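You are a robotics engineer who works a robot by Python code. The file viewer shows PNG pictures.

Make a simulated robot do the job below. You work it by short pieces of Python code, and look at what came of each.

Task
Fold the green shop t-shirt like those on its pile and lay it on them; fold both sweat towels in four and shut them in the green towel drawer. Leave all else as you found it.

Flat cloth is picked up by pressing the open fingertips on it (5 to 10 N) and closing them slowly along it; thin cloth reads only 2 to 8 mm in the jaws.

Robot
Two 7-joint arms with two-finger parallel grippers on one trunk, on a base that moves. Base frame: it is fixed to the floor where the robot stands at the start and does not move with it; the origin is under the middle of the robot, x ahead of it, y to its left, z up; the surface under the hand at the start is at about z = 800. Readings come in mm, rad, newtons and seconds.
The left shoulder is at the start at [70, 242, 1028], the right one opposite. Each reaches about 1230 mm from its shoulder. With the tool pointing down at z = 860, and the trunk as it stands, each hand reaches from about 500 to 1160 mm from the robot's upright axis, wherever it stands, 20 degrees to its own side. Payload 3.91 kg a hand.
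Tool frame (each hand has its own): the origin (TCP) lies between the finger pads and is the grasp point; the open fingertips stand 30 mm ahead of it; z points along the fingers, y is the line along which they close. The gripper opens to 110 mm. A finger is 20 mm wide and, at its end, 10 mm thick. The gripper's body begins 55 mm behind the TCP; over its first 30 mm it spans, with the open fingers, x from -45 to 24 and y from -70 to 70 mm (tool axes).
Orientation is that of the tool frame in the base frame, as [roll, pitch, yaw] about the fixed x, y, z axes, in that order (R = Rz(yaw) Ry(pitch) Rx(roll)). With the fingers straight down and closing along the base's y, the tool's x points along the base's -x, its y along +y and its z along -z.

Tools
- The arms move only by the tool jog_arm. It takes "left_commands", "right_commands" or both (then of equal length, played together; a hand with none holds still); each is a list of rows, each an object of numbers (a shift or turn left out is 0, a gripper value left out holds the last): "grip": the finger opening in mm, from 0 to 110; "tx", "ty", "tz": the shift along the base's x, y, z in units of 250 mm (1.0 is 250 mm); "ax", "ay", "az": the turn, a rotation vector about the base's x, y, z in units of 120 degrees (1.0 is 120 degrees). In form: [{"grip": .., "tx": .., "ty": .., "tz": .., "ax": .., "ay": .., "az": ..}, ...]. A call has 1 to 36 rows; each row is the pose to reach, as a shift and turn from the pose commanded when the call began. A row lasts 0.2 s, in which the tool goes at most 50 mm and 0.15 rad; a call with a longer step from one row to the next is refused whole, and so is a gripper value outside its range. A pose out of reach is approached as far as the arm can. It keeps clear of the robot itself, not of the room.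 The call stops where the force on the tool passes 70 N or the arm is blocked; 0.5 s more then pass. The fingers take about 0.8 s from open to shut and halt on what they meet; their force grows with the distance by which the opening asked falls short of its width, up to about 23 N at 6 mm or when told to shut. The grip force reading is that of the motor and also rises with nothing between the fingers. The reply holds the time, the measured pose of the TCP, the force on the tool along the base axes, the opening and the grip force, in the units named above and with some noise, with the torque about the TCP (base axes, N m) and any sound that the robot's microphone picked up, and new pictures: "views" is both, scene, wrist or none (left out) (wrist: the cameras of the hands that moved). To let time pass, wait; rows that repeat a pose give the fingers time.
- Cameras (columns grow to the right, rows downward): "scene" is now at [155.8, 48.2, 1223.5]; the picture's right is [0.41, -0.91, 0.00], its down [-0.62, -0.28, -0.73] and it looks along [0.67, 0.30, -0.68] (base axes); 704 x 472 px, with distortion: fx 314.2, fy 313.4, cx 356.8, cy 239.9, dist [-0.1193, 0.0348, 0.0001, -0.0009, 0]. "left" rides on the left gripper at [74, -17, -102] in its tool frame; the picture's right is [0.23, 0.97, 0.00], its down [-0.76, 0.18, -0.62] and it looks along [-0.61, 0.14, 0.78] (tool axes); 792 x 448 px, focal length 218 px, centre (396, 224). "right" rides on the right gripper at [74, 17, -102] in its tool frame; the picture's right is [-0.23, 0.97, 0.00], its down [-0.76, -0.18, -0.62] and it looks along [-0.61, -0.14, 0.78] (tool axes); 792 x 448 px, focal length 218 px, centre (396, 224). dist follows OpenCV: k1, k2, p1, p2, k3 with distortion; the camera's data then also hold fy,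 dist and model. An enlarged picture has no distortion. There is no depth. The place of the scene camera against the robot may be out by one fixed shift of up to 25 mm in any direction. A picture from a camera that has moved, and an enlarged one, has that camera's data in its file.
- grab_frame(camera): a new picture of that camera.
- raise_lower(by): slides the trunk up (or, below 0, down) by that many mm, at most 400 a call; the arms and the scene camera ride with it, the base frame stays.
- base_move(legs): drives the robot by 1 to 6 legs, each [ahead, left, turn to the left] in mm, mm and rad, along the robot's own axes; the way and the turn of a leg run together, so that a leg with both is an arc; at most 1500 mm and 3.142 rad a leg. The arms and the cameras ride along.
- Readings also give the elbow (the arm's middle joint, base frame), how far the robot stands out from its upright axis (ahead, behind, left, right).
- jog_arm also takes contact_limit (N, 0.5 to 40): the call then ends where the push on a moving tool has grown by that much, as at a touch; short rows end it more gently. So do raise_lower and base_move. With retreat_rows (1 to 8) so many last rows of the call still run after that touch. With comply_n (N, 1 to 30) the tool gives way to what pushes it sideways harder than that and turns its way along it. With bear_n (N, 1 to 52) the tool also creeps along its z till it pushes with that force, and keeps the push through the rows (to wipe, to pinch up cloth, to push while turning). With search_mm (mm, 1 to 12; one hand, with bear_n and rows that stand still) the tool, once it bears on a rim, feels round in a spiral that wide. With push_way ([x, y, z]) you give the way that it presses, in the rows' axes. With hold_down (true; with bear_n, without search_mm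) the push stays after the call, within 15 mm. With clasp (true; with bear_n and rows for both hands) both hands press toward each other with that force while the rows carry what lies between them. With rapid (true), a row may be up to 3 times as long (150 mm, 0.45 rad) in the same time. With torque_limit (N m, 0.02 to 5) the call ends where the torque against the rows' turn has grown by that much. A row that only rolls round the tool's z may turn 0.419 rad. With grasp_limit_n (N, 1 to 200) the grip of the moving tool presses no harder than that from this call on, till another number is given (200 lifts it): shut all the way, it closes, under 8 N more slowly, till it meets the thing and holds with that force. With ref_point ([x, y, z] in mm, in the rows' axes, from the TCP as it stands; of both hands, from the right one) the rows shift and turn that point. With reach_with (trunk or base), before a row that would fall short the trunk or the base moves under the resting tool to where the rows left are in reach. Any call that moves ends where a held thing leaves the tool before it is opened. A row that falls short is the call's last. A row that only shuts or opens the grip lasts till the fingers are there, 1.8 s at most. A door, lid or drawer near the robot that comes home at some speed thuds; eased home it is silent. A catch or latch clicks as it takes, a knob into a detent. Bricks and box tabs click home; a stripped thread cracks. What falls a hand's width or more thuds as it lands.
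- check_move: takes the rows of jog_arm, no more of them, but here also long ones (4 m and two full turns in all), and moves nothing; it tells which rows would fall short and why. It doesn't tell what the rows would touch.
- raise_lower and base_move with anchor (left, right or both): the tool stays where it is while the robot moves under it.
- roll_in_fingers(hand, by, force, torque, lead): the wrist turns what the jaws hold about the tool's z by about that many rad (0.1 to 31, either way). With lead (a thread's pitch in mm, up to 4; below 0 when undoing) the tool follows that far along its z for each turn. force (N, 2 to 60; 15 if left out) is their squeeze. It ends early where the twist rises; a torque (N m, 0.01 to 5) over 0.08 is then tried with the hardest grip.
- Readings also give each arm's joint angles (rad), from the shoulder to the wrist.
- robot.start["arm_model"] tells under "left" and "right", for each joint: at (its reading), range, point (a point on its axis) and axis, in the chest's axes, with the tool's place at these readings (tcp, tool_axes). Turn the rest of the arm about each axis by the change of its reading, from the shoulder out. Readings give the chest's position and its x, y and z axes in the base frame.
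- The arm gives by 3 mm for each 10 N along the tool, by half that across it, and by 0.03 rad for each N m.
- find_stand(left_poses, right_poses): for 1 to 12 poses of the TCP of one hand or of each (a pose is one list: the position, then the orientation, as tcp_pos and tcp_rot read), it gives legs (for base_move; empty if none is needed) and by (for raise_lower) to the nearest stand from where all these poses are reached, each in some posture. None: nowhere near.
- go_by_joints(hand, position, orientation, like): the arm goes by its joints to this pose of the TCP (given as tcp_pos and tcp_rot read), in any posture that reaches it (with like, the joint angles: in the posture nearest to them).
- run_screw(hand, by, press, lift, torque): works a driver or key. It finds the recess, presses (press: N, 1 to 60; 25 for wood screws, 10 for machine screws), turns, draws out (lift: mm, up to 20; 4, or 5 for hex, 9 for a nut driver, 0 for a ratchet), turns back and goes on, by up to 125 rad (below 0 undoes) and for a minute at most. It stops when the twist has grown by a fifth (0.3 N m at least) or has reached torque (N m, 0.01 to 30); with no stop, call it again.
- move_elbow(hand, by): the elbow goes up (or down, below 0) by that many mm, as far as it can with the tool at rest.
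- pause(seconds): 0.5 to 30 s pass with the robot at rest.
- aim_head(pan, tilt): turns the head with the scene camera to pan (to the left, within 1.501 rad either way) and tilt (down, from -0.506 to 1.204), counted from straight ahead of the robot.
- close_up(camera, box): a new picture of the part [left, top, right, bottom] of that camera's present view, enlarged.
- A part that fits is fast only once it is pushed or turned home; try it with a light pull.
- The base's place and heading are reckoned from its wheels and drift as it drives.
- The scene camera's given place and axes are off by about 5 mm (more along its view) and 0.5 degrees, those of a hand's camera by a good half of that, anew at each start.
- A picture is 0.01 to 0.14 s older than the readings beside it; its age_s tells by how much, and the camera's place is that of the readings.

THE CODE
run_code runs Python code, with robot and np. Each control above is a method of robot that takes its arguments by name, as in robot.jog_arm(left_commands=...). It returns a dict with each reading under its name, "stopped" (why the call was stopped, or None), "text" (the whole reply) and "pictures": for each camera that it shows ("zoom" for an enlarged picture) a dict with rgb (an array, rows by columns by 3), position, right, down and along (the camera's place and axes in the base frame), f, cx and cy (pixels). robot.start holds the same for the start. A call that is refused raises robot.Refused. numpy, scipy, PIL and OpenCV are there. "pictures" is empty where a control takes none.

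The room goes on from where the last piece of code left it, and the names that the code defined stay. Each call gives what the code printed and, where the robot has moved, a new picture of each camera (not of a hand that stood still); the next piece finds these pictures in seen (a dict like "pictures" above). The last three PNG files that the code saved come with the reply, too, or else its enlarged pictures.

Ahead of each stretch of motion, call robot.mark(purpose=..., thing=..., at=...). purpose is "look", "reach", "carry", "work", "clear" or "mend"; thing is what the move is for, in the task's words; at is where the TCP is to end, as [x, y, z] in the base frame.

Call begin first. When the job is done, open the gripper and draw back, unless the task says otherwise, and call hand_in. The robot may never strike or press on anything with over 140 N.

Request:
begin()

```text
The code runs in /workdir/runs/start0.
time_s: 0.0
left_tcp_pos: [567.8, 694.6, 981.6]
left_tcp_rot: [3.142, 0.0, -3.14]
left_contact_force: [0.0, 0.0, 0.0]
left_moment: [0.0, 0.0, 0.0]
left_width: 110.1
left_gripper_force: 0.0
left_joint angles: [-0.862, 1.536, 1.176, 1.868, 1.635, -1.871, 0.278]
left_elbow: [91.0, 784.0, 1027.0]
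right_tcp_pos: [833.3, 53.2, 982.8]
right_tcp_rot: [-3.14, -0.002, 3.142]
right_contact_force: [0.0, 0.0, 0.0]
right_moment: [0.0, 0.0, 0.0]
right_width: 110.1
right_gripper_force: 0.2
right_joint angles: [1.73, 0.339, -1.511, 1.47, 1.703, -1.691, 1.145]
right_elbow: [586.0, -387.0, 1113.0]
trunk travel left (down, up): [-473.0, 467.0]
robot x, y, heading: [-2.9, 1.9, 0.002]
stands out: [890.0, 270.0, 860.0, 460.0]
chest position: [8.6, 4.6, 1027.2]
chest axes: [[1.0, -0.0002, -0.0084], [0.0002, 1.0, -0.0045], [0.0084, 0.0045, 1.0]]
head pan, tilt: [0.421, 0.737]
at 0 s; pictures: scene, right, left
```

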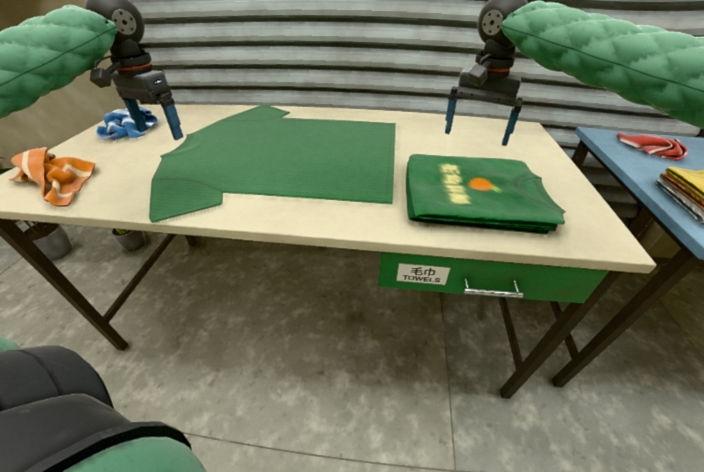

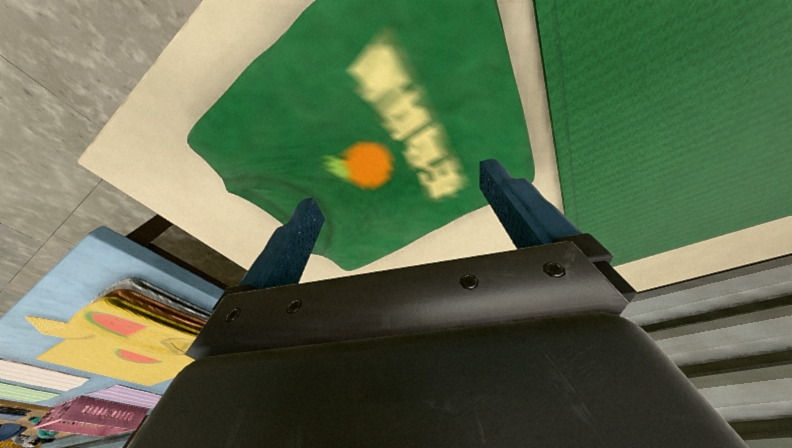

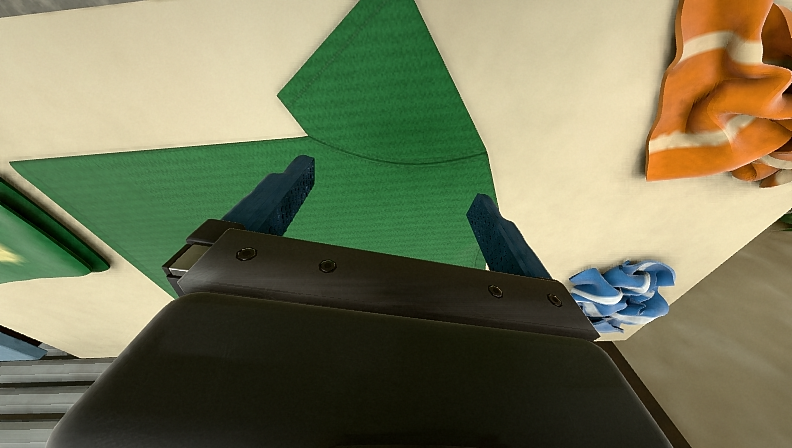

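```python
import cv2, json
from PIL import Image
print(robot.start.keys())
P=robot.start['pictures']
for k,v in P.items():
    print(k,{a:(b if a!='rgb' else b.shape) for a,b in v.items()})
print(robot.start['arm_model'])
def save(p,name,scale=1):
    im=Image.fromarray(p['rgb'] if isinstance(p,dict) else p)
    if scale!=1: im=im.resize((int(im.width*scale),int(im.height*scale)),Image.LANCZOS)
    im.save(name)
z1=robot.close_up(camera='scene',box=[0,80,240,240])
z2=robot.close_up(camera='scene',box=[130,80,410,250])
z3=robot.close_up(camera='scene',box=[370,120,670,320])
for i,z in enumerate([z1,z2,z3]):
    print({a:(b if a!='rgb' else b.shape) for a,b in z['pictures']['zoom'].items()})
    save(z['pictures']['zoom'],f'z{i}.png')
```

```text
dict_keys(['stopped', 'text', 'time_s', 'left_tcp_pos', 'left_tcp_rot', 'left_contact_force', 'left_moment', 'left_width', 'left_gripper_force', 'left_joint angles', 'left_elbow', 'right_tcp_pos', 'right_tcp_rot', 'right_contact_force', 'right_moment', 'right_width', 'right_gripper_force', 'right_joint angles', 'right_elbow', 'trunk travel left (down, up)', 'robot x, y, heading', 'stands out', 'chest position', 'chest axes', 'head pan, tilt', 'pictures', 'arm_model'])
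scene {'position': array([ 155.8,   48.2, 1223.5]), 'right': array([ 4.082e-01, -9.129e-01,  6.000e-04]), 'down': array([-0.6189, -0.2773, -0.7349]), 'along': array([ 0.671 ,  0.2996, -0.6782]), 'f': 314.2, 'cx': 356.8, 'cy': 239.9, 'fy': 313.4, 'dist': array([-1.193e-01,  3.480e-02,  1.000e-04, -9.000e-04,  0.000e+00]), 'model': 'radial', 'age_s': 0.015, 'rgb': (472, 704, 3)}
right {'position': array([ 759.3,   70.1, 1083.8]), 'right': array([ 0.2271,  0.9739, -0.0017]), 'down': array([ 0.7623, -0.1767,  0.6227]), 'along': array([ 0.6061, -0.1427, -0.7824]), 'f': 217.7, 'cx': 396.0, 'cy': 224.0, 'age_s': 0.018, 'rgb': (448, 792, 3)}
left {'position': array([ 494.7,  677.8, 1085.4]), 'right': array([-2.300e-01,  9.731e-01,  7.000e-04]), 'down': array([0.7613, 0.1795, 0.623 ]), 'along': array([ 0.6061,  0.1439, -0.7822]), 'f': 217.7, 'cx': 396.0, 'cy': 224.0, 'age_s': 0.034, 'rgb': (448, 792, 3)}
{'left': {'at': [-0.86272, 1.53537, 1.1767, 1.8682, 1.63537, -1.87082, 0.27821], 'range': [[-1.15192, 2.96706], [-0.40143, 2.56563], [-2.56563, 2.56563], [0.03491, 2.51327], [-2.86234, 2.86234], [-2.00713, 2.00713], [-3.00197, 3.00197]], 'point': [[61.4, 151.3, 1.9], [61.4, 237.9, 2.3], [57.0, 400.1, -0.7], [82.1, 779.6, 3.9], [237.5, 773.4, 55.9], [547.9, 684.1, 160.5], [548.8, 684.7, 105.5]], 'axis': [[0.0, -1.0, -0.0045], [0.6568, 0.0034, -0.7541], [0.0267, -0.9995, 0.0188], [0.317, -0.0093, -0.9484], [-0.9143, 0.2629, -0.3082], [-0.2722, -0.9622, -0.0135], [-0.0164, -0.0094, 0.9998]], 'slides': [False, False, False, False, False, False, False], 'tcp': [551.0, 685.9, -29.4], 'tool_axes': [[-0.9999, -0.0024, -0.0164], [-0.0026, 1.0, 0.0093], [0.0164, 0.0094, -0.9998]]}, 'right': {'at': [1.72945, 0.33772, -1.51093, 1.46887, 1.70379, -1.69122, 1.14424], 'range': [[-1.15192, 2.96706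], [-0.40143, 2.56563], [-2.56563, 2.56563], [0.03491, 2.51327], [-2.86234, 2.86234], [-2.00713, 2.00713], [-3.00197, 3.00197]], 'point': [[61.4, -160.5, 0.5], [61.4, -247.1, 0.2], [212.3, -300.9, 25.4], [576.3, -391.7, 88.6], [674.8, -263.3, 115.2], [813.7, 43.1, 160.4], [814.5, 43.5, 105.5]], 'axis': [[0.0, -1.0, -0.0045], [0.1663, 0.0044, -0.9861], [0.9304, -0.332, 0.1554], [-0.1855, -0.0608, 0.9808], [0.4091, 0.9027, 0.1333], [0.9101, -0.4142, 0.0113], [0.0158, 0.0074, -0.9998]], 'slides': [False, False, False, False, False, False, False], 'tcp': [816.7, 44.5, -29.5], 'tool_axes': [[-0.9999, 0.0004, -0.0158], [0.0003, 1.0, 0.0074], [0.0158, 0.0074, -0.9998]]}}
{'position': array([ 155.8,   48.2, 1223.5]), 'right': array([ 4.082e-01, -9.129e-01,  6.000e-04]), 'down': array([-0.6189, -0.2773, -0.7349]), 'along': array([ 0.671 ,  0.2996, -0.6782]), 'f': 797.7, 'cx': 1005.1, 'cy': 462.5, 'age_s': 0.015, 'rgb': (474, 704, 3)}
{'position': array([ 155.8,   48.2, 1223.5]), 'right': array([ 4.082e-01, -9.129e-01,  6.000e-04]), 'down': array([-0.6189, -0.2773, -0.7349]), 'along': array([ 0.671 ,  0.2996, -0.6782]), 'f': 734.4, 'cx': 574.9, 'cy': 427.7, 'age_s': 0.015, 'rgb': (474, 704, 3)}
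{'position': array([ 155.8,   48.2, 1223.5]), 'right': array([ 4.082e-01, -9.129e-01,  6.000e-04]), 'down': array([-0.6189, -0.2773, -0.7349]), 'along': array([ 0.671 ,  0.2996, -0.6782]), 'f': 658.8, 'cx': -27.9, 'cy': 283.7, 'age_s': 0.015, 'rgb': (474, 704, 3)}
at 0 s; pictures: z0.png, z1.png, z2.png
```

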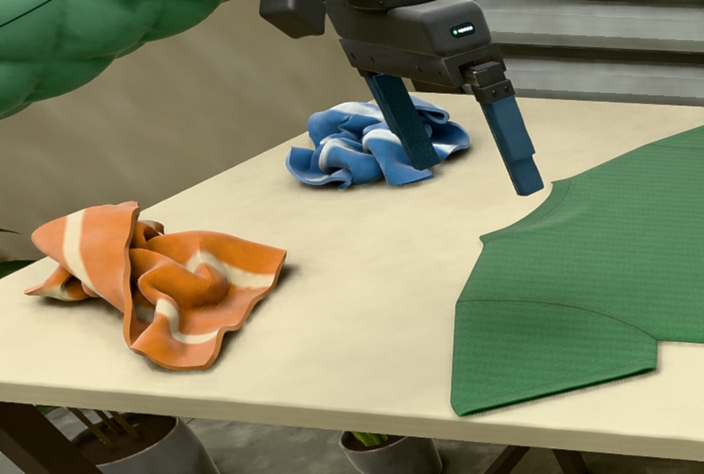

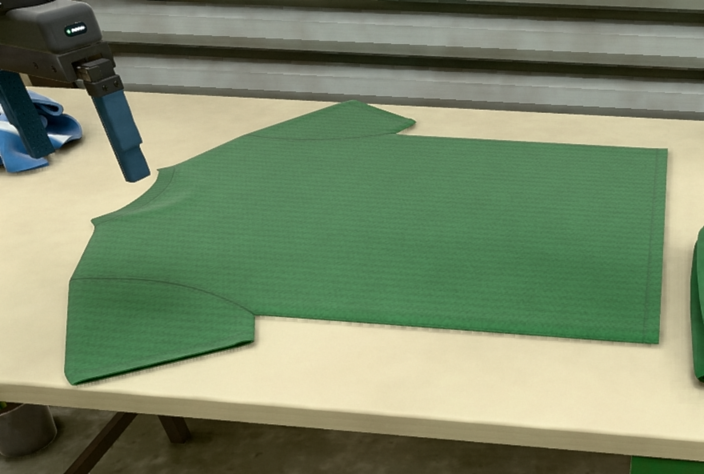

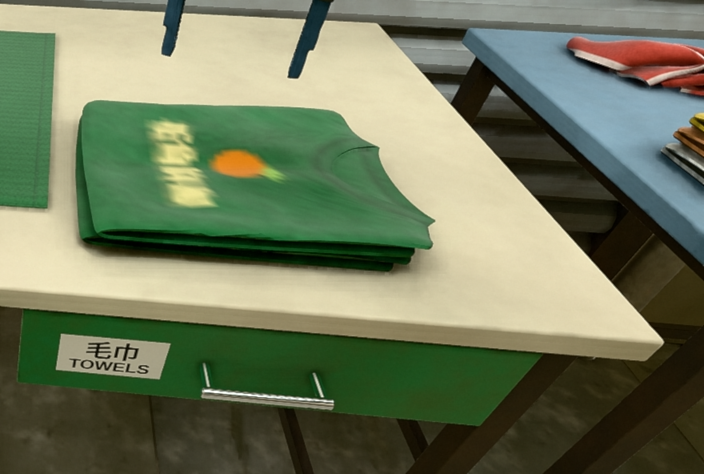

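```python
def proj(p,X):
    X=np.asarray(X,float); d=X-p['position']
    x=d@p['right']; y=d@p['down']; z=d@p['along']
    a=x/z; b=y/z
    if 'dist' in p and p.get('dist') is not None:
        k1,k2,p1,p2,k3=p['dist']; r2=a*a+b*b
        f=1+k1*r2+k2*r2**2+k3*r2**3
        a,b=a*f+2*p1*a*b+p2*(r2+2*a*a), b*f+p1*(r2+2*b*b)+2*p2*a*b
    u=p['cx']+p['f']*a; v=p['cy']+p.get('fy',p['f'])*b
    u=np.where(z>1,u,-1e4)
    return np.stack([u,v],-1)
def ray(p,u,v):
    a=(u-p['cx'])/p['f']; b=(v-p['cy'])/p.get('fy',p['f'])
    if p.get('dist') is not None:
        K=np.array([[p['f'],0,p['cx']],[0,p.get('fy',p['f']),p['cy']],[0,0,1]])
        a,b=cv2.undistortPointsIter(np.array([[[u,v]]],float),K,np.array(p['dist']),None,None,(3,50,1e-9))[0,0]
    d=p['along']+a*p['right']+b*p['down']
    return d/np.linalg.norm(d)
def hit(p,u,v,z=800):
    d=ray(p,u,v); t=(z-p['position'][2])/d[2]
    return np.round(p['position']+t*d,1)
def tri(obs):
    A=np.zeros((3,3));b=np.zeros(3)
    for p,u,v in obs:
        d=ray(p,u,v); M=np.eye(3)-np.outer(d,d); A+=M; b+=M@p['position']
    X=np.linalg.solve(A,b)
    return np.round(X,1),[round(float(np.linalg.norm(np.cross(X-p['position'],ray(p,u,v)))),1) for p,u,v in obs]
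def ortho(p,xr=(300,1300),yr=(-400,1400),z=800,s=0.7,grid=100,name=None):
    # picture: up = +x, left = +y
    W=int((yr[1]-yr[0])*s);H=int((xr[1]-xr[0])*s)
    ys=yr[1]-(np.arange(W)+.5)/s; xs=xr[1]-(np.arange(H)+.5)/s
    Y,X=np.meshgrid(ys,xs)
    uv=proj(p,np.stack([X,Y,np.full_like(X,z)],-1)).astype(np.float32)
    im=cv2.remap(p['rgb'],uv[...,0],uv[...,1],cv2.INTER_CUBIC)
    im=np.ascontiguousarray(im)
    if grid:
        ov=im.copy()
        for x in range(int(np.ceil(xr[0]/grid))*grid,int(xr[1])+1,grid):
            r=int((xr[1]-x)*s); cv2.line(ov,(0,r),(W,r),(255,0,255),1); cv2.putText(im,str(x),(2,r-2),0,0.4,(255,0,0),1);cv2.putText(ov,str(x),(2,r-2),0,0.4,(255,0,0),1)
        for y in range(int(np.ceil(yr[0]/grid))*grid,int(yr[1])+1,grid):
            c=int((yr[1]-y)*s); cv2.line(ov,(c,0),(c,H),(255,0,255),1); cv2.putText(im,str(y),(c+2,12),0,0.4,(255,0,0),1);cv2.putText(ov,str(y),(c+2,12),0,0.4,(255,0,0),1)
        im=cv2.addWeighted(im,0.7,ov,0.3,0)
    if name: Image.fromarray(im).save(name)
    return im
ortho(P['scene'],name='o0.png');ortho(P['left'],name='o1.png');ortho(P['right'],name='o2.png')
```

```text
at 0 s; pictures: o0.png, o1.png, o2.png
```

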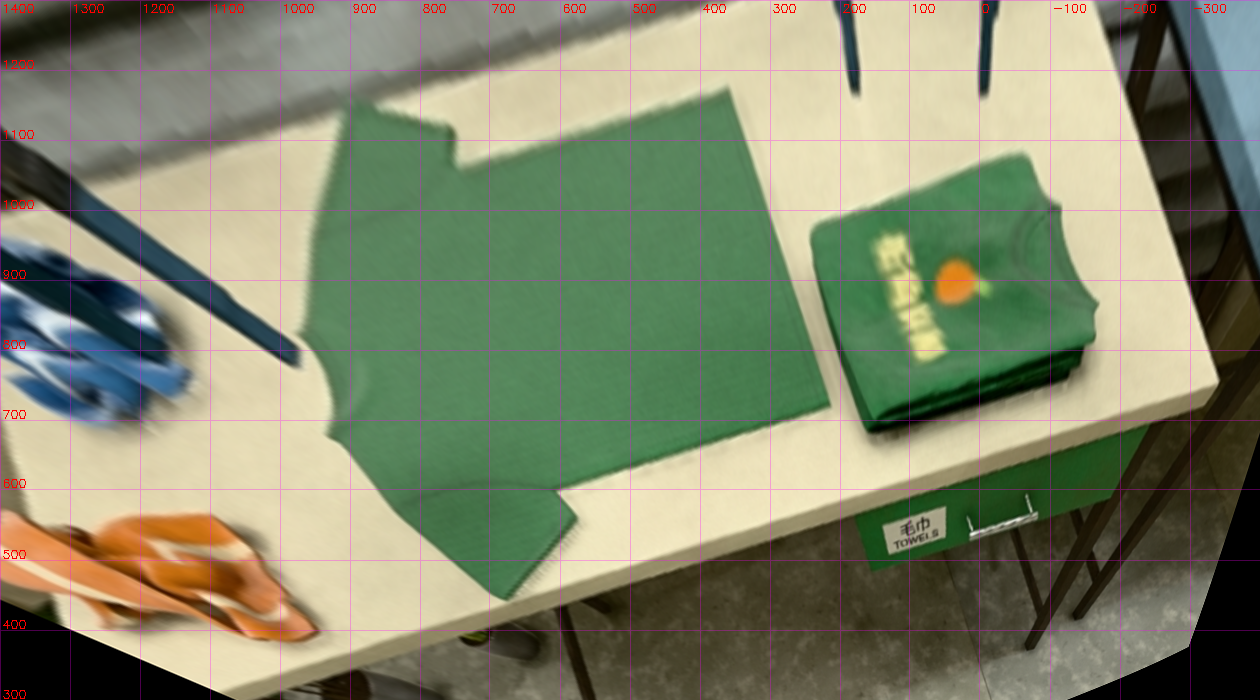

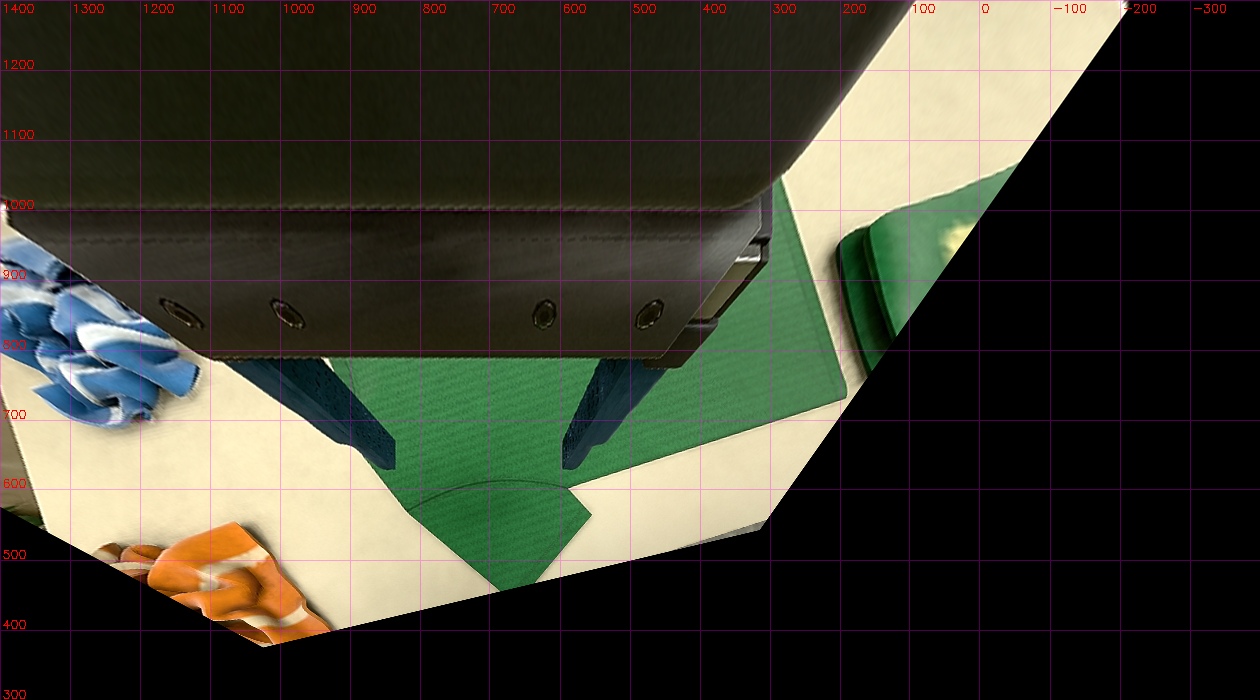

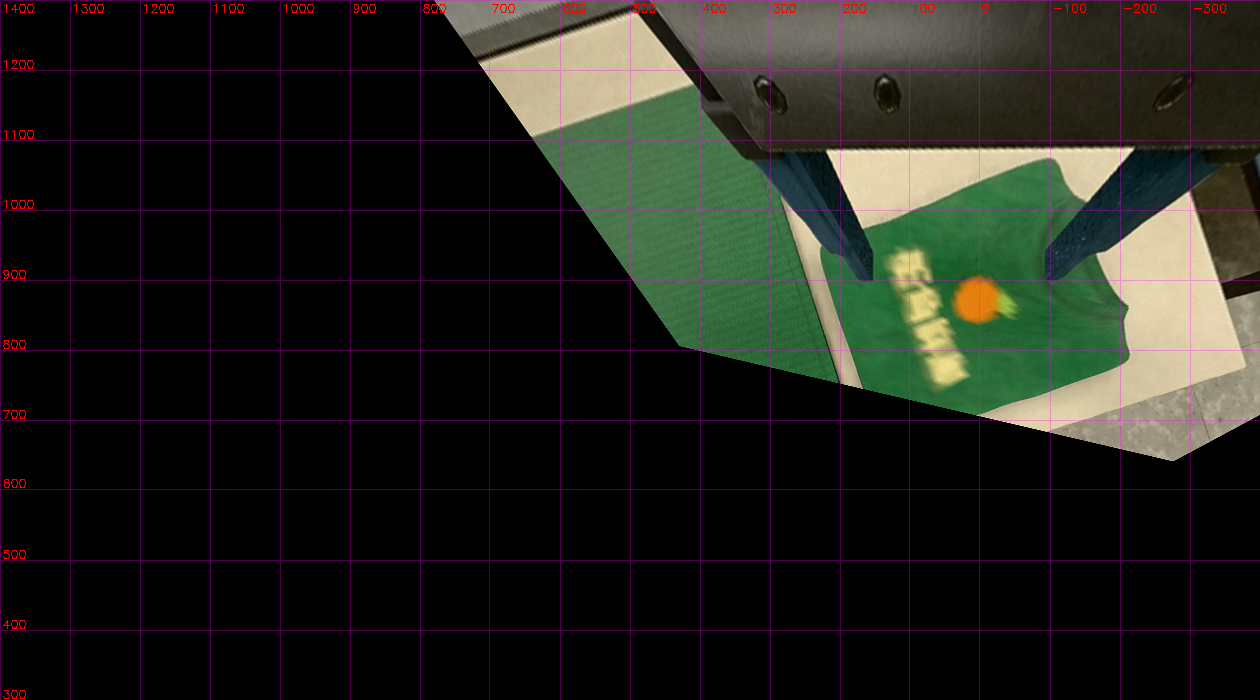

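```python
z1=robot.close_up(camera='scene',box=[395,140,580,250])
z2=robot.close_up(camera='left',box=[0,150,150,290])
z3=robot.close_up(camera='right',box=[150,0,580,290])
for i,z in enumerate([z1,z2,z3]):
    save(z['pictures']['zoom'],f'z{i}.png',1.5)
Zp=[z['pictures']['zoom'] for z in (z1,z2,z3)]
```

```text
at 0 s; pictures: z0.png, z1.png, z2.png
```

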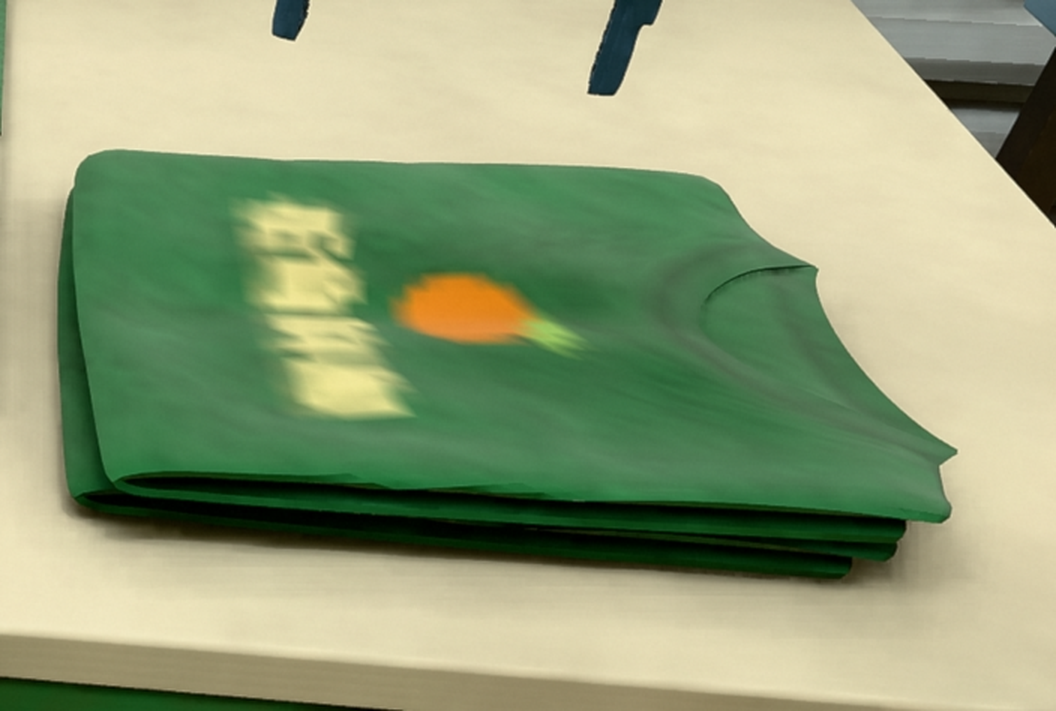

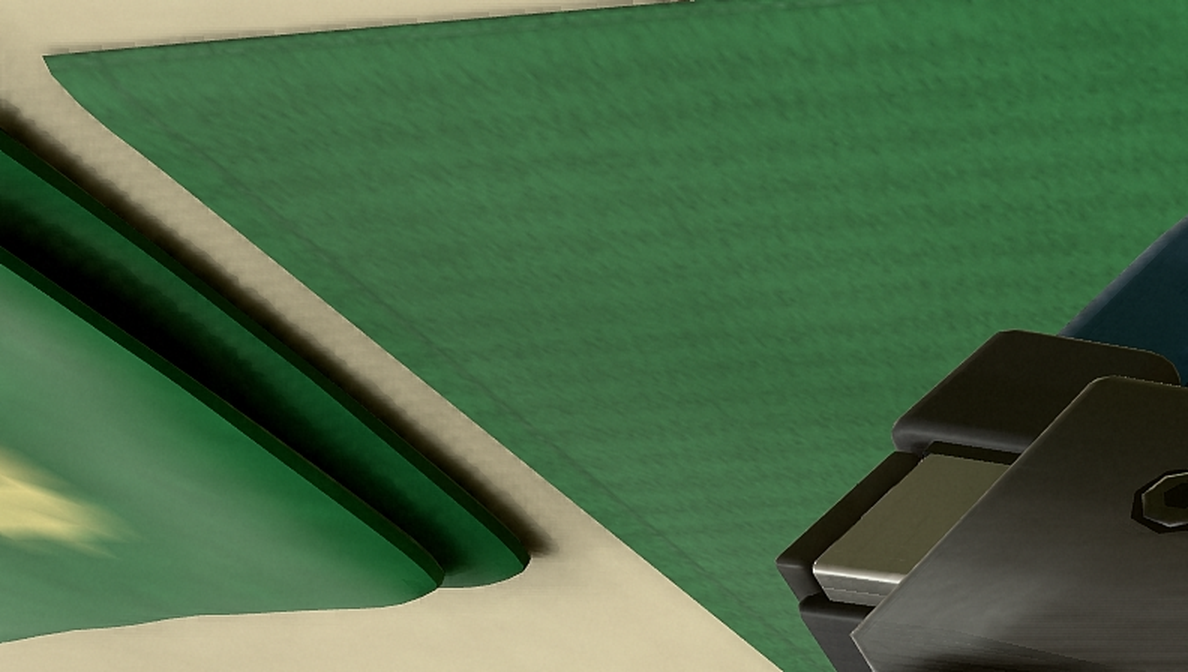

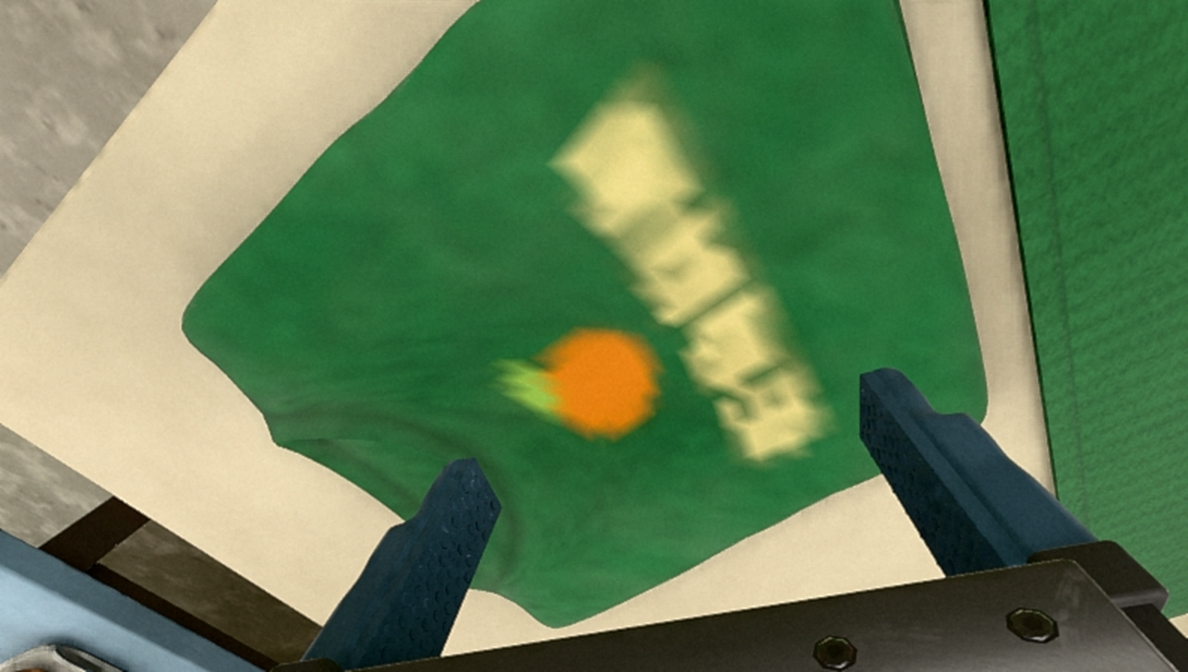

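```python
from scipy.spatial.transform import Rotation as Rot
def Rm(rpy): return Rot.from_euler('xyz',rpy).as_matrix()
S=robot.start
zs=[]
for i,(h,box) in enumerate([('left',[110,85,200,150]),('right',[435,90,530,155])]):
    z=robot.close_up(camera='scene',box=box)['pictures']['zoom']; zs.append(z)
    im=z['rgb'].copy()
    R=Rm(S[h+'_tcp_rot']);p=np.array(S[h+'_tcp_pos'])
    for sy in (-1,1):
        for x in (-10,10):
            for y in (55,65):
                u,v=proj(z,p+R@np.array([x,sy*y,30]))
                cv2.circle(im,(int(u),int(v)),2,(255,0,0),-1)
                print(h,x,sy*y,round(float(u),1),round(float(v),1))
    save(im,f'z{i}.png',1.5)
```

```text
left -10 -55 581.5 372.5
left -10 -65 604.2 377.8
left 10 -55 532.5 396.4
left 10 -65 555.4 401.8
left -10 55 345.2 318.0
left -10 65 324.8 313.3
left 10 55 293.8 339.6
left 10 65 273.3 334.7
right -10 -55 549.2 347.4
right -10 -65 583.7 353.0
right 10 -55 545.3 373.0
right 10 -65 580.5 378.9
right -10 55 190.2 288.8
right -10 65 159.3 283.7
right 10 55 179.0 311.9
right 10 65 147.6 306.6
at 0 s; pictures: z0.png, z1.png
```

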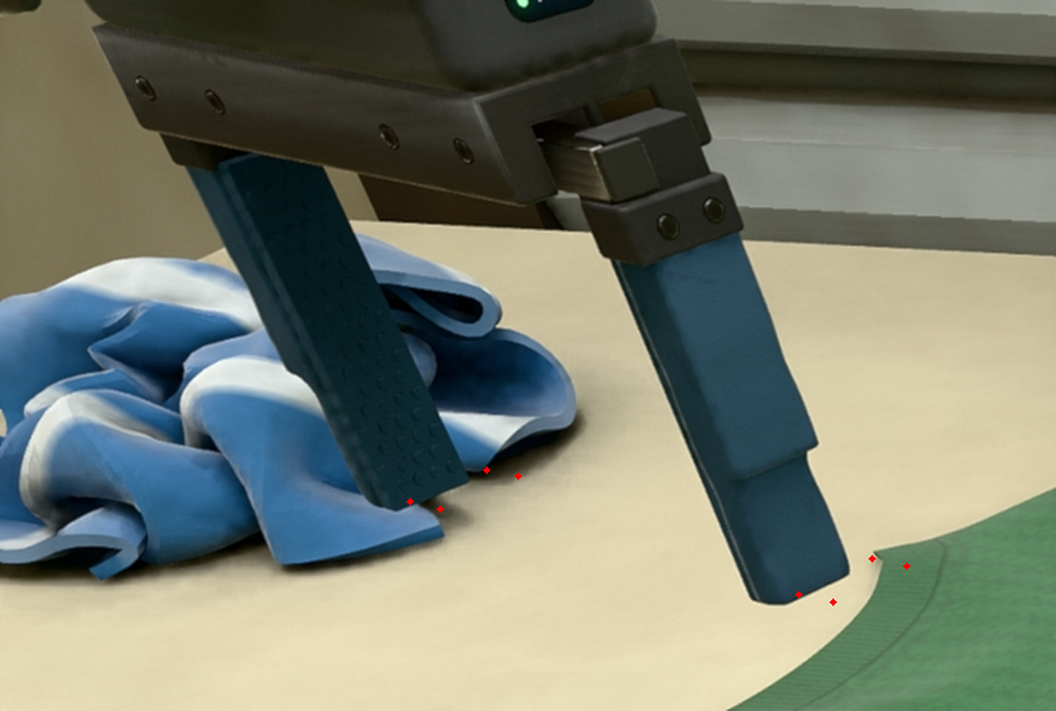

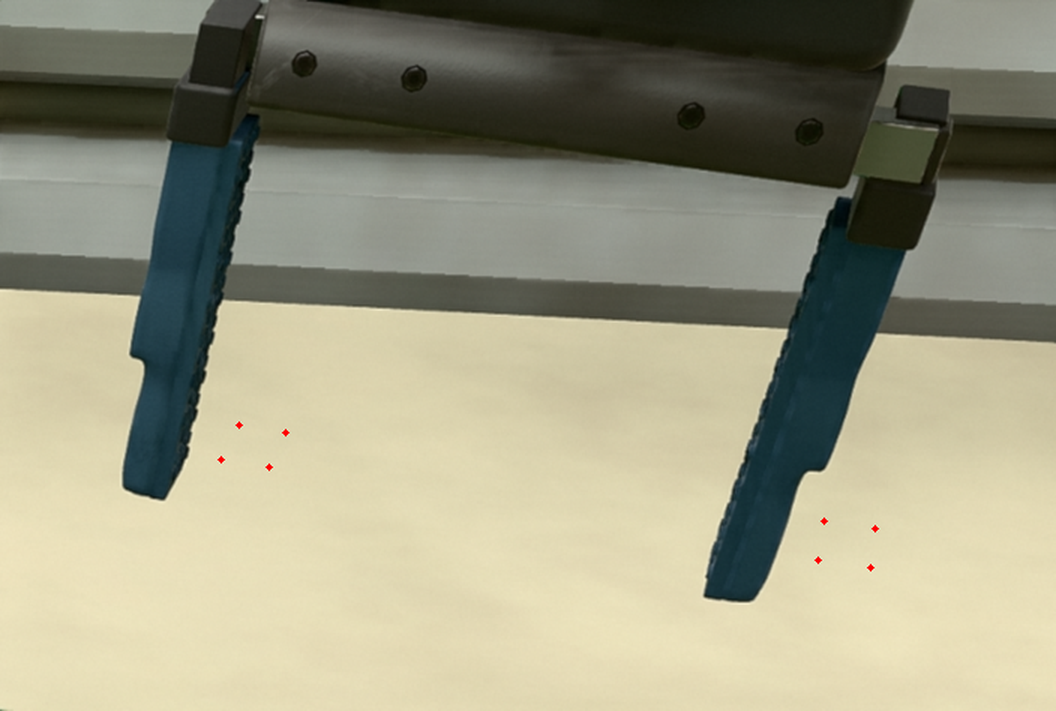

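```python
from scipy.optimize import least_squares
def fpt(h,x,y): return np.array(S[h+'_tcp_pos'])+Rm(S[h+'_tcp_rot'])@np.array([x,y,30])
known=[(zs[0],fpt('left',10,-55),752,601),(zs[0],fpt('left',10,-65),785,604),(zs[0],fpt('left',-10,-65),849,574),(zs[0],fpt('left',10,55),396,510),(zs[0],fpt('left',-10,55),468,482),(zs[0],fpt('left',10,65),368,503),
(zs[1],fpt('right',10,55),165,499),(zs[1],fpt('right',10,65),123,490),(zs[1],fpt('right',10,-55),705,597),(zs[1],fpt('right',10,-65),753,601),(zs[1],fpt('right',-10,55),188,458)]
zsh=robot.close_up(camera='scene',box=[130,80,410,250])['pictures']['zoom']
zpl=robot.close_up(camera='scene',box=[370,120,670,320])['pictures']['zoom']
pairs=[((zsh,659,343),('left',10,162)),((zsh,255,315),('left',308,136)),((zsh,254,341),('left',277,95)),((zsh,71,279),('left',486,152)),((zpl,664,343),('right',78,160))]
def corr(p,par):
    q=dict(p); R=Rot.from_rotvec(par[3:6]).as_matrix()
    q['position']=p['position']+par[:3]
    for k in('right','down','along'): q[k]=R@p[k]
    return q
def res(par):
    r=[]
    for z,X,u,v in known:
        r+=list((proj(corr(z,par),X)-np.array([u,v])/1.5)/z['f']*700/1.0)
    for (z,u,v),(h,a,b) in pairs:
        d=ray(P[h],a,b); X=P[h]['position']+d*(par[6]-P[h]['position'][2])/d[2]
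        r+=list((proj(corr(z,par),X)-np.array([u,v]))/z['f']*800/4)
    r+=list(par[3:6]/0.009)
    return np.array(r)
o=least_squares(res,np.r_[np.zeros(6),800.],x_scale=[1,1,1,.001,.001,.001,1]);print(o.x.round(4),res(o.x).round(1))
CAL=o.x
for (z,u,v),(h,a,b) in pairs: print(tri([(corr(z,CAL),u,v),(P[h],a,b)]))
print('orange',tri([(corr(zpl,CAL),236,163),(P['right'],368,165)]))
```

```text
[ 4.081000e-01 -1.865970e+01  1.042290e+01 -8.400000e-03 -1.000000e-04
  2.900000e-03  8.001811e+02] [-1.2 -0.3 -1.1  1.   1.1 -0.3  0.1  0.3  1.3 -0.7 -0.5  0.1  1.  -0.4
  0.2 -0.2 -0.8 -0.8 -0.1  0.4  0.   1.1  0.  -0.1  0.2 -0.3  0.3  0.3
 -0.   0.1  0.2 -0.5 -0.9 -0.   0.3]
(array([731.3, 193.1, 800. ]), [0.1, 0.1])
(array([602.1, 589.2, 799.7]), [0.7, 0.7])
(array([563.9, 556. , 801.6]), [0.0, 0.0])
(array([569.5, 818. , 800.7]), [0.1, 0.1])
(array([ 774. , -376.6,  798.8]), [0.7, 0.7])
orange (array([856. ,  14.7, 833.9]), [2.4, 2.4])
at 0 s; pictures: 010_zoom.png, 011_zoom.png
```

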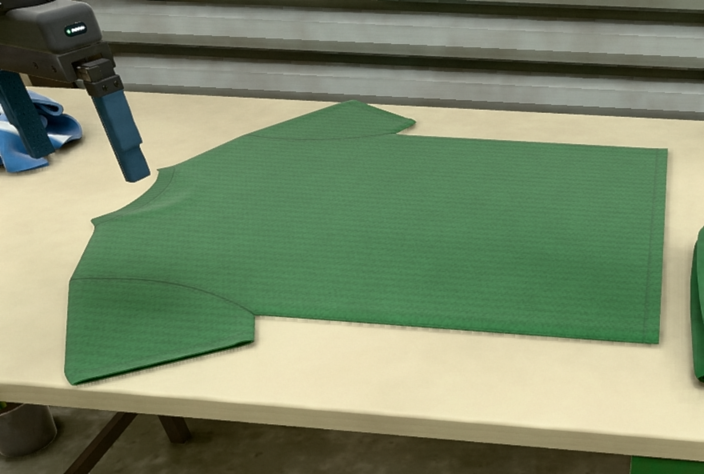

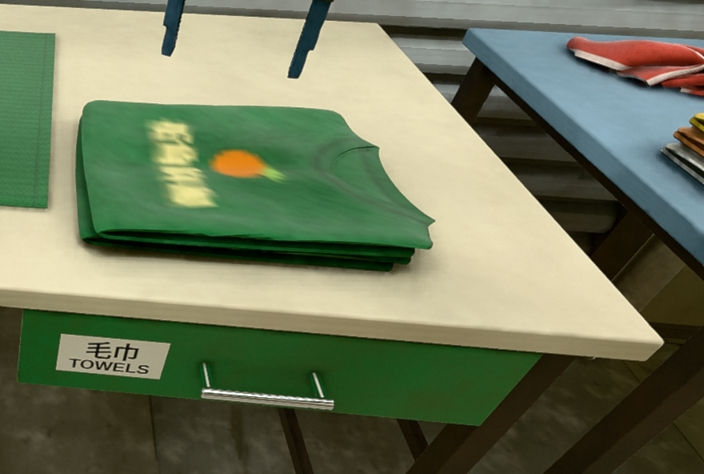

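```python
zsh_c=corr(zsh,CAL); zpl_c=corr(zpl,CAL); sc=corr(P['scene'],CAL)
print('edge',hit(zpl_c,664,343),hit(zpl_c,0,287),hit(zsh_c,0,382),hit(zsh_c,700,434),'back',hit(zpl_c,378,25),hit(zsh_c,700,119))
e0=hit(zpl_c,664,343);e1=hit(zsh_c,0,382)
TH=np.arctan2(-(e1[0]-e0[0]),e1[1]-e0[1]);print(TH,np.degrees(TH))
RT=Rot.from_euler('z',TH).as_matrix()
def toT(X): return np.round(np.asarray(X,float)@RT,1)
def toB(X): return np.asarray(X,float)@RT.T
for n,(u,v) in dict(hemN=(659,343),hemF=(668,149),pitN=(255,315),pitF=(397,134),slN1=(254,341),slN2=(70,383),shN=(71,279),neckN=(92,220),neckF=(159,169),shF=(246,135),slF2=(351,100),slF1=(416,121)).items():
    print(n,toT(hit(zsh_c,u,v,802)))
print('corner',toT(e0),toT(hit(zpl_c,378,25)))
def orthoT(p,ar=(550,1450),br=(-700,1300),z=800,s=0.65,grid=100,name=None):
    q=dict(p)
    for k in('position','right','down','along'): q[k]=np.asarray(p[k])@RT
    return ortho(q,ar,br,z,s,grid,name)
orthoT(sc,name='o0.png')
orthoT(corr(Zp[0],CAL),ar=(650,1100),br=(-550,-50),z=834,s=1.8,grid=50,name='o1.png')
orthoT(P['right'],ar=(650,1100),br=(-550,-50),z=834,s=1.8,grid=50,name='o2.png')
```

```text
edge [ 771.4 -374.6  800. ] [590.5 191.9 800. ] [418.  724.4 800. ] [621.4 117.  800. ] back [1460.8 -142.5  800. ] [1324.9  334.   800. ]
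0.31112198247163003 17.825976509367578
hemN [752.3 -39.8 802. ]
hemF [1232.5  -39.3  802. ]
pitN [749.6 374.6 802. ]
pitF [1234.8  368.5  802. ]
slN1 [706.5 356.3 802. ]
slN2 [624.  494.9 802. ]
shN [790.8 602.5 802. ]
neckN [920.7 659.6 802. ]
neckF [1070.8  655.8  802. ]
shF [1201.1  590.6  802. ]
slF2 [1365.2  485.   802. ]
slF1 [1289.6  354.2  802. ]
corner [ 619.7 -592.8  800. ] [1347.  -582.8  800. ]
at 0 s; pictures: o0.png, o1.png, o2.png
```

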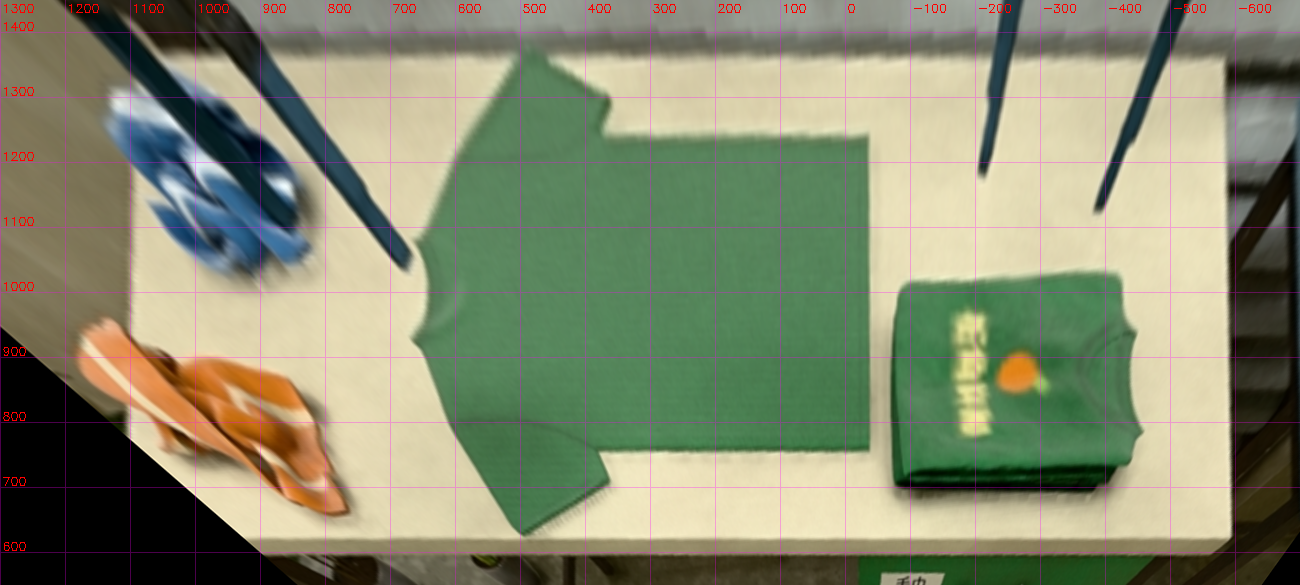

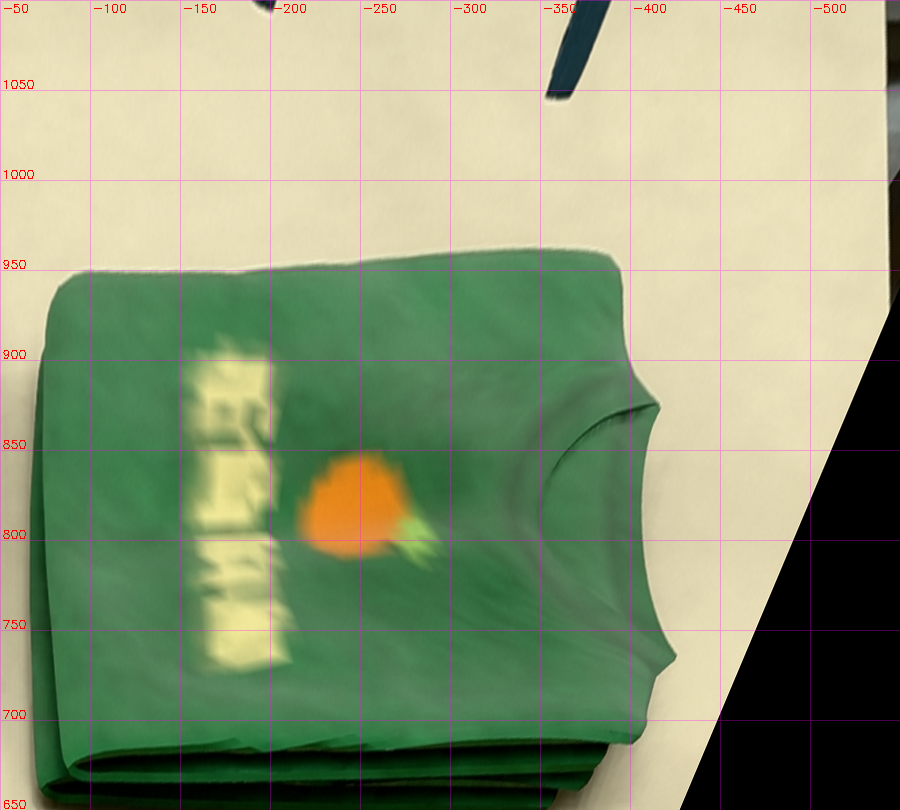

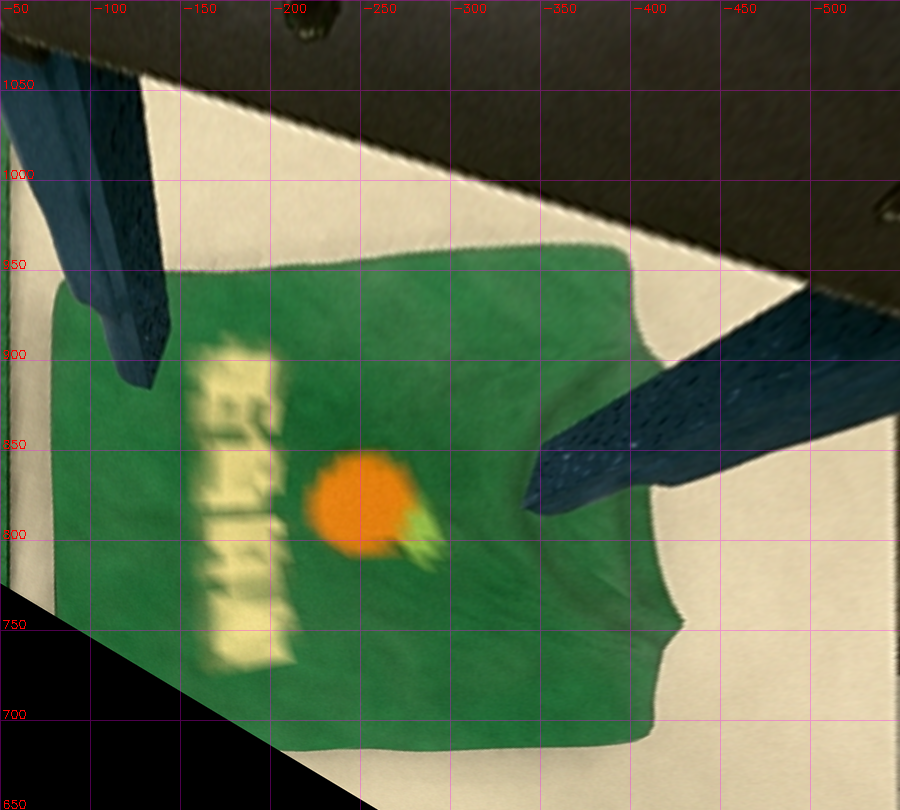

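```python
def Rtool(yaw=0,tilt=0,tdir=0):
    # tool down, yaw in table axes; tilt: fingers lean toward direction tdir (table axes), degrees
    R=Rot.from_euler('xyz',[np.pi,0,np.pi+np.radians(yaw)])
    d=np.radians(tdir); ax=np.array([np.sin(d),-np.cos(d),0])
    return (Rot.from_matrix(RT)*Rot.from_rotvec(ax*np.radians(tilt))*R)
print(Rtool(0,30,0).as_matrix()[:,2]@RT)
def pose(a,b,z,yaw=0,tilt=0,tdir=0):
    return [float(x) for x in list(toB([a,b,z]))+list(Rtool(yaw,tilt,tdir).as_euler('xyz'))]
Lp=[pose(645,490,830),pose(1070,490,840),pose(1345,483,830),pose(910,483,840),pose(1129,483,1040),pose(1106,620,830),pose(1106,-20,840)]
Rp=[pose(770,-20,830),pose(949,-20,840),pose(1215,-20,830),pose(1038,-20,840),pose(880,620,830),pose(880,-20,840)]
r=robot.find_stand(left_poses=Lp,right_poses=Rp);print(r['text'])
AM=robot.start['arm_model']
def fk(h,q):
    m=AM[h]; R=np.eye(3); t=np.zeros(3); pts=[]
    for i in range(7):
        ax=np.array(m['axis'][i]);ax/=np.linalg.norm(ax); p=np.array(m['point'][i])
        pts.append(R@p+t)
        Ri=Rot.from_rotvec(ax*(q[i]-m['at'][i])).as_matrix()
        t=R@(p-Ri@p)+t; R=R@Ri
    return R@np.array(m['tcp'])+t, R@np.array(m['tool_axes']).T, pts
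def ik(h,p,R,q0,w=0.0):
    rg=np.array(AM[h]['range']); lo=rg[:,0]+.03; hi=rg[:,1]-.03
    q0=np.clip(q0,lo+1e-3,hi-1e-3)
    def f(q):
        a,b,_=fk(h,q); return np.r_[a-p,300*Rot.from_matrix(b@R.T).as_rotvec(),1.0*(q-q0)]
    o=least_squares(f,q0,bounds=(lo,hi),max_nfev=60); return o.x,np.linalg.norm(o.fun[:6])
def testStand(sa,sb,dz,Lp,Rp,hd=0):
    out=[]
    Rr=Rot.from_euler('z',TH+hd).as_matrix(); c=toB([sa,sb,1027+dz])+Rr@np.array([11,3,0])
    for h,ps in(('left',Lp),('right',Rp)):
        o=[]
        for p in ps:
            q,e=ik(h,(np.array(p[:3])-c)@Rr,Rr.T@Rm(p[3:]),np.array(AM[h]['at']))
            o.append(round(e))
        out.append(o)
    return out
for sa in (150,200,250,300):
    for dz in (0,100):
        print(sa,dz,testStand(sa,240,dz,Lp,Rp))
```

```text
[ 5.00000000e-01  9.17273276e-17 -8.66025404e-01]
legs: [[375.0, 525.0, 0.0]]
by: 400.0
150 0 [[0, 31, 241, 0, 48, 15, 374], [0, 0, 0, 0, 0, 0]]
150 100 [[0, 68, 272, 0, 54, 54, 402], [0, 0, 0, 0, 0, 0]]
200 0 [[30, 0, 202, 0, 12, 0, 352], [0, 0, 0, 0, 0, 0]]
200 100 [[17, 37, 234, 0, 19, 19, 381], [0, 0, 0, 0, 0, 0]]
250 0 [[72, 0, 164, 0, 0, 0, 333], [0, 0, 0, 0, 0, 0]]
250 100 [[58, 8, 197, 0, 0, 0, 362], [0, 0, 0, 0, 0, 0]]
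300 0 [[115, 0, 126, 0, 0, 0, 316], [9, 0, 0, 0, 0, 0]]
300 100 [[98, 0, 161, 0, 0, 0, 345], [0, 0, 0, 0, 0, 0]]
at 0 s; pictures: scene
```

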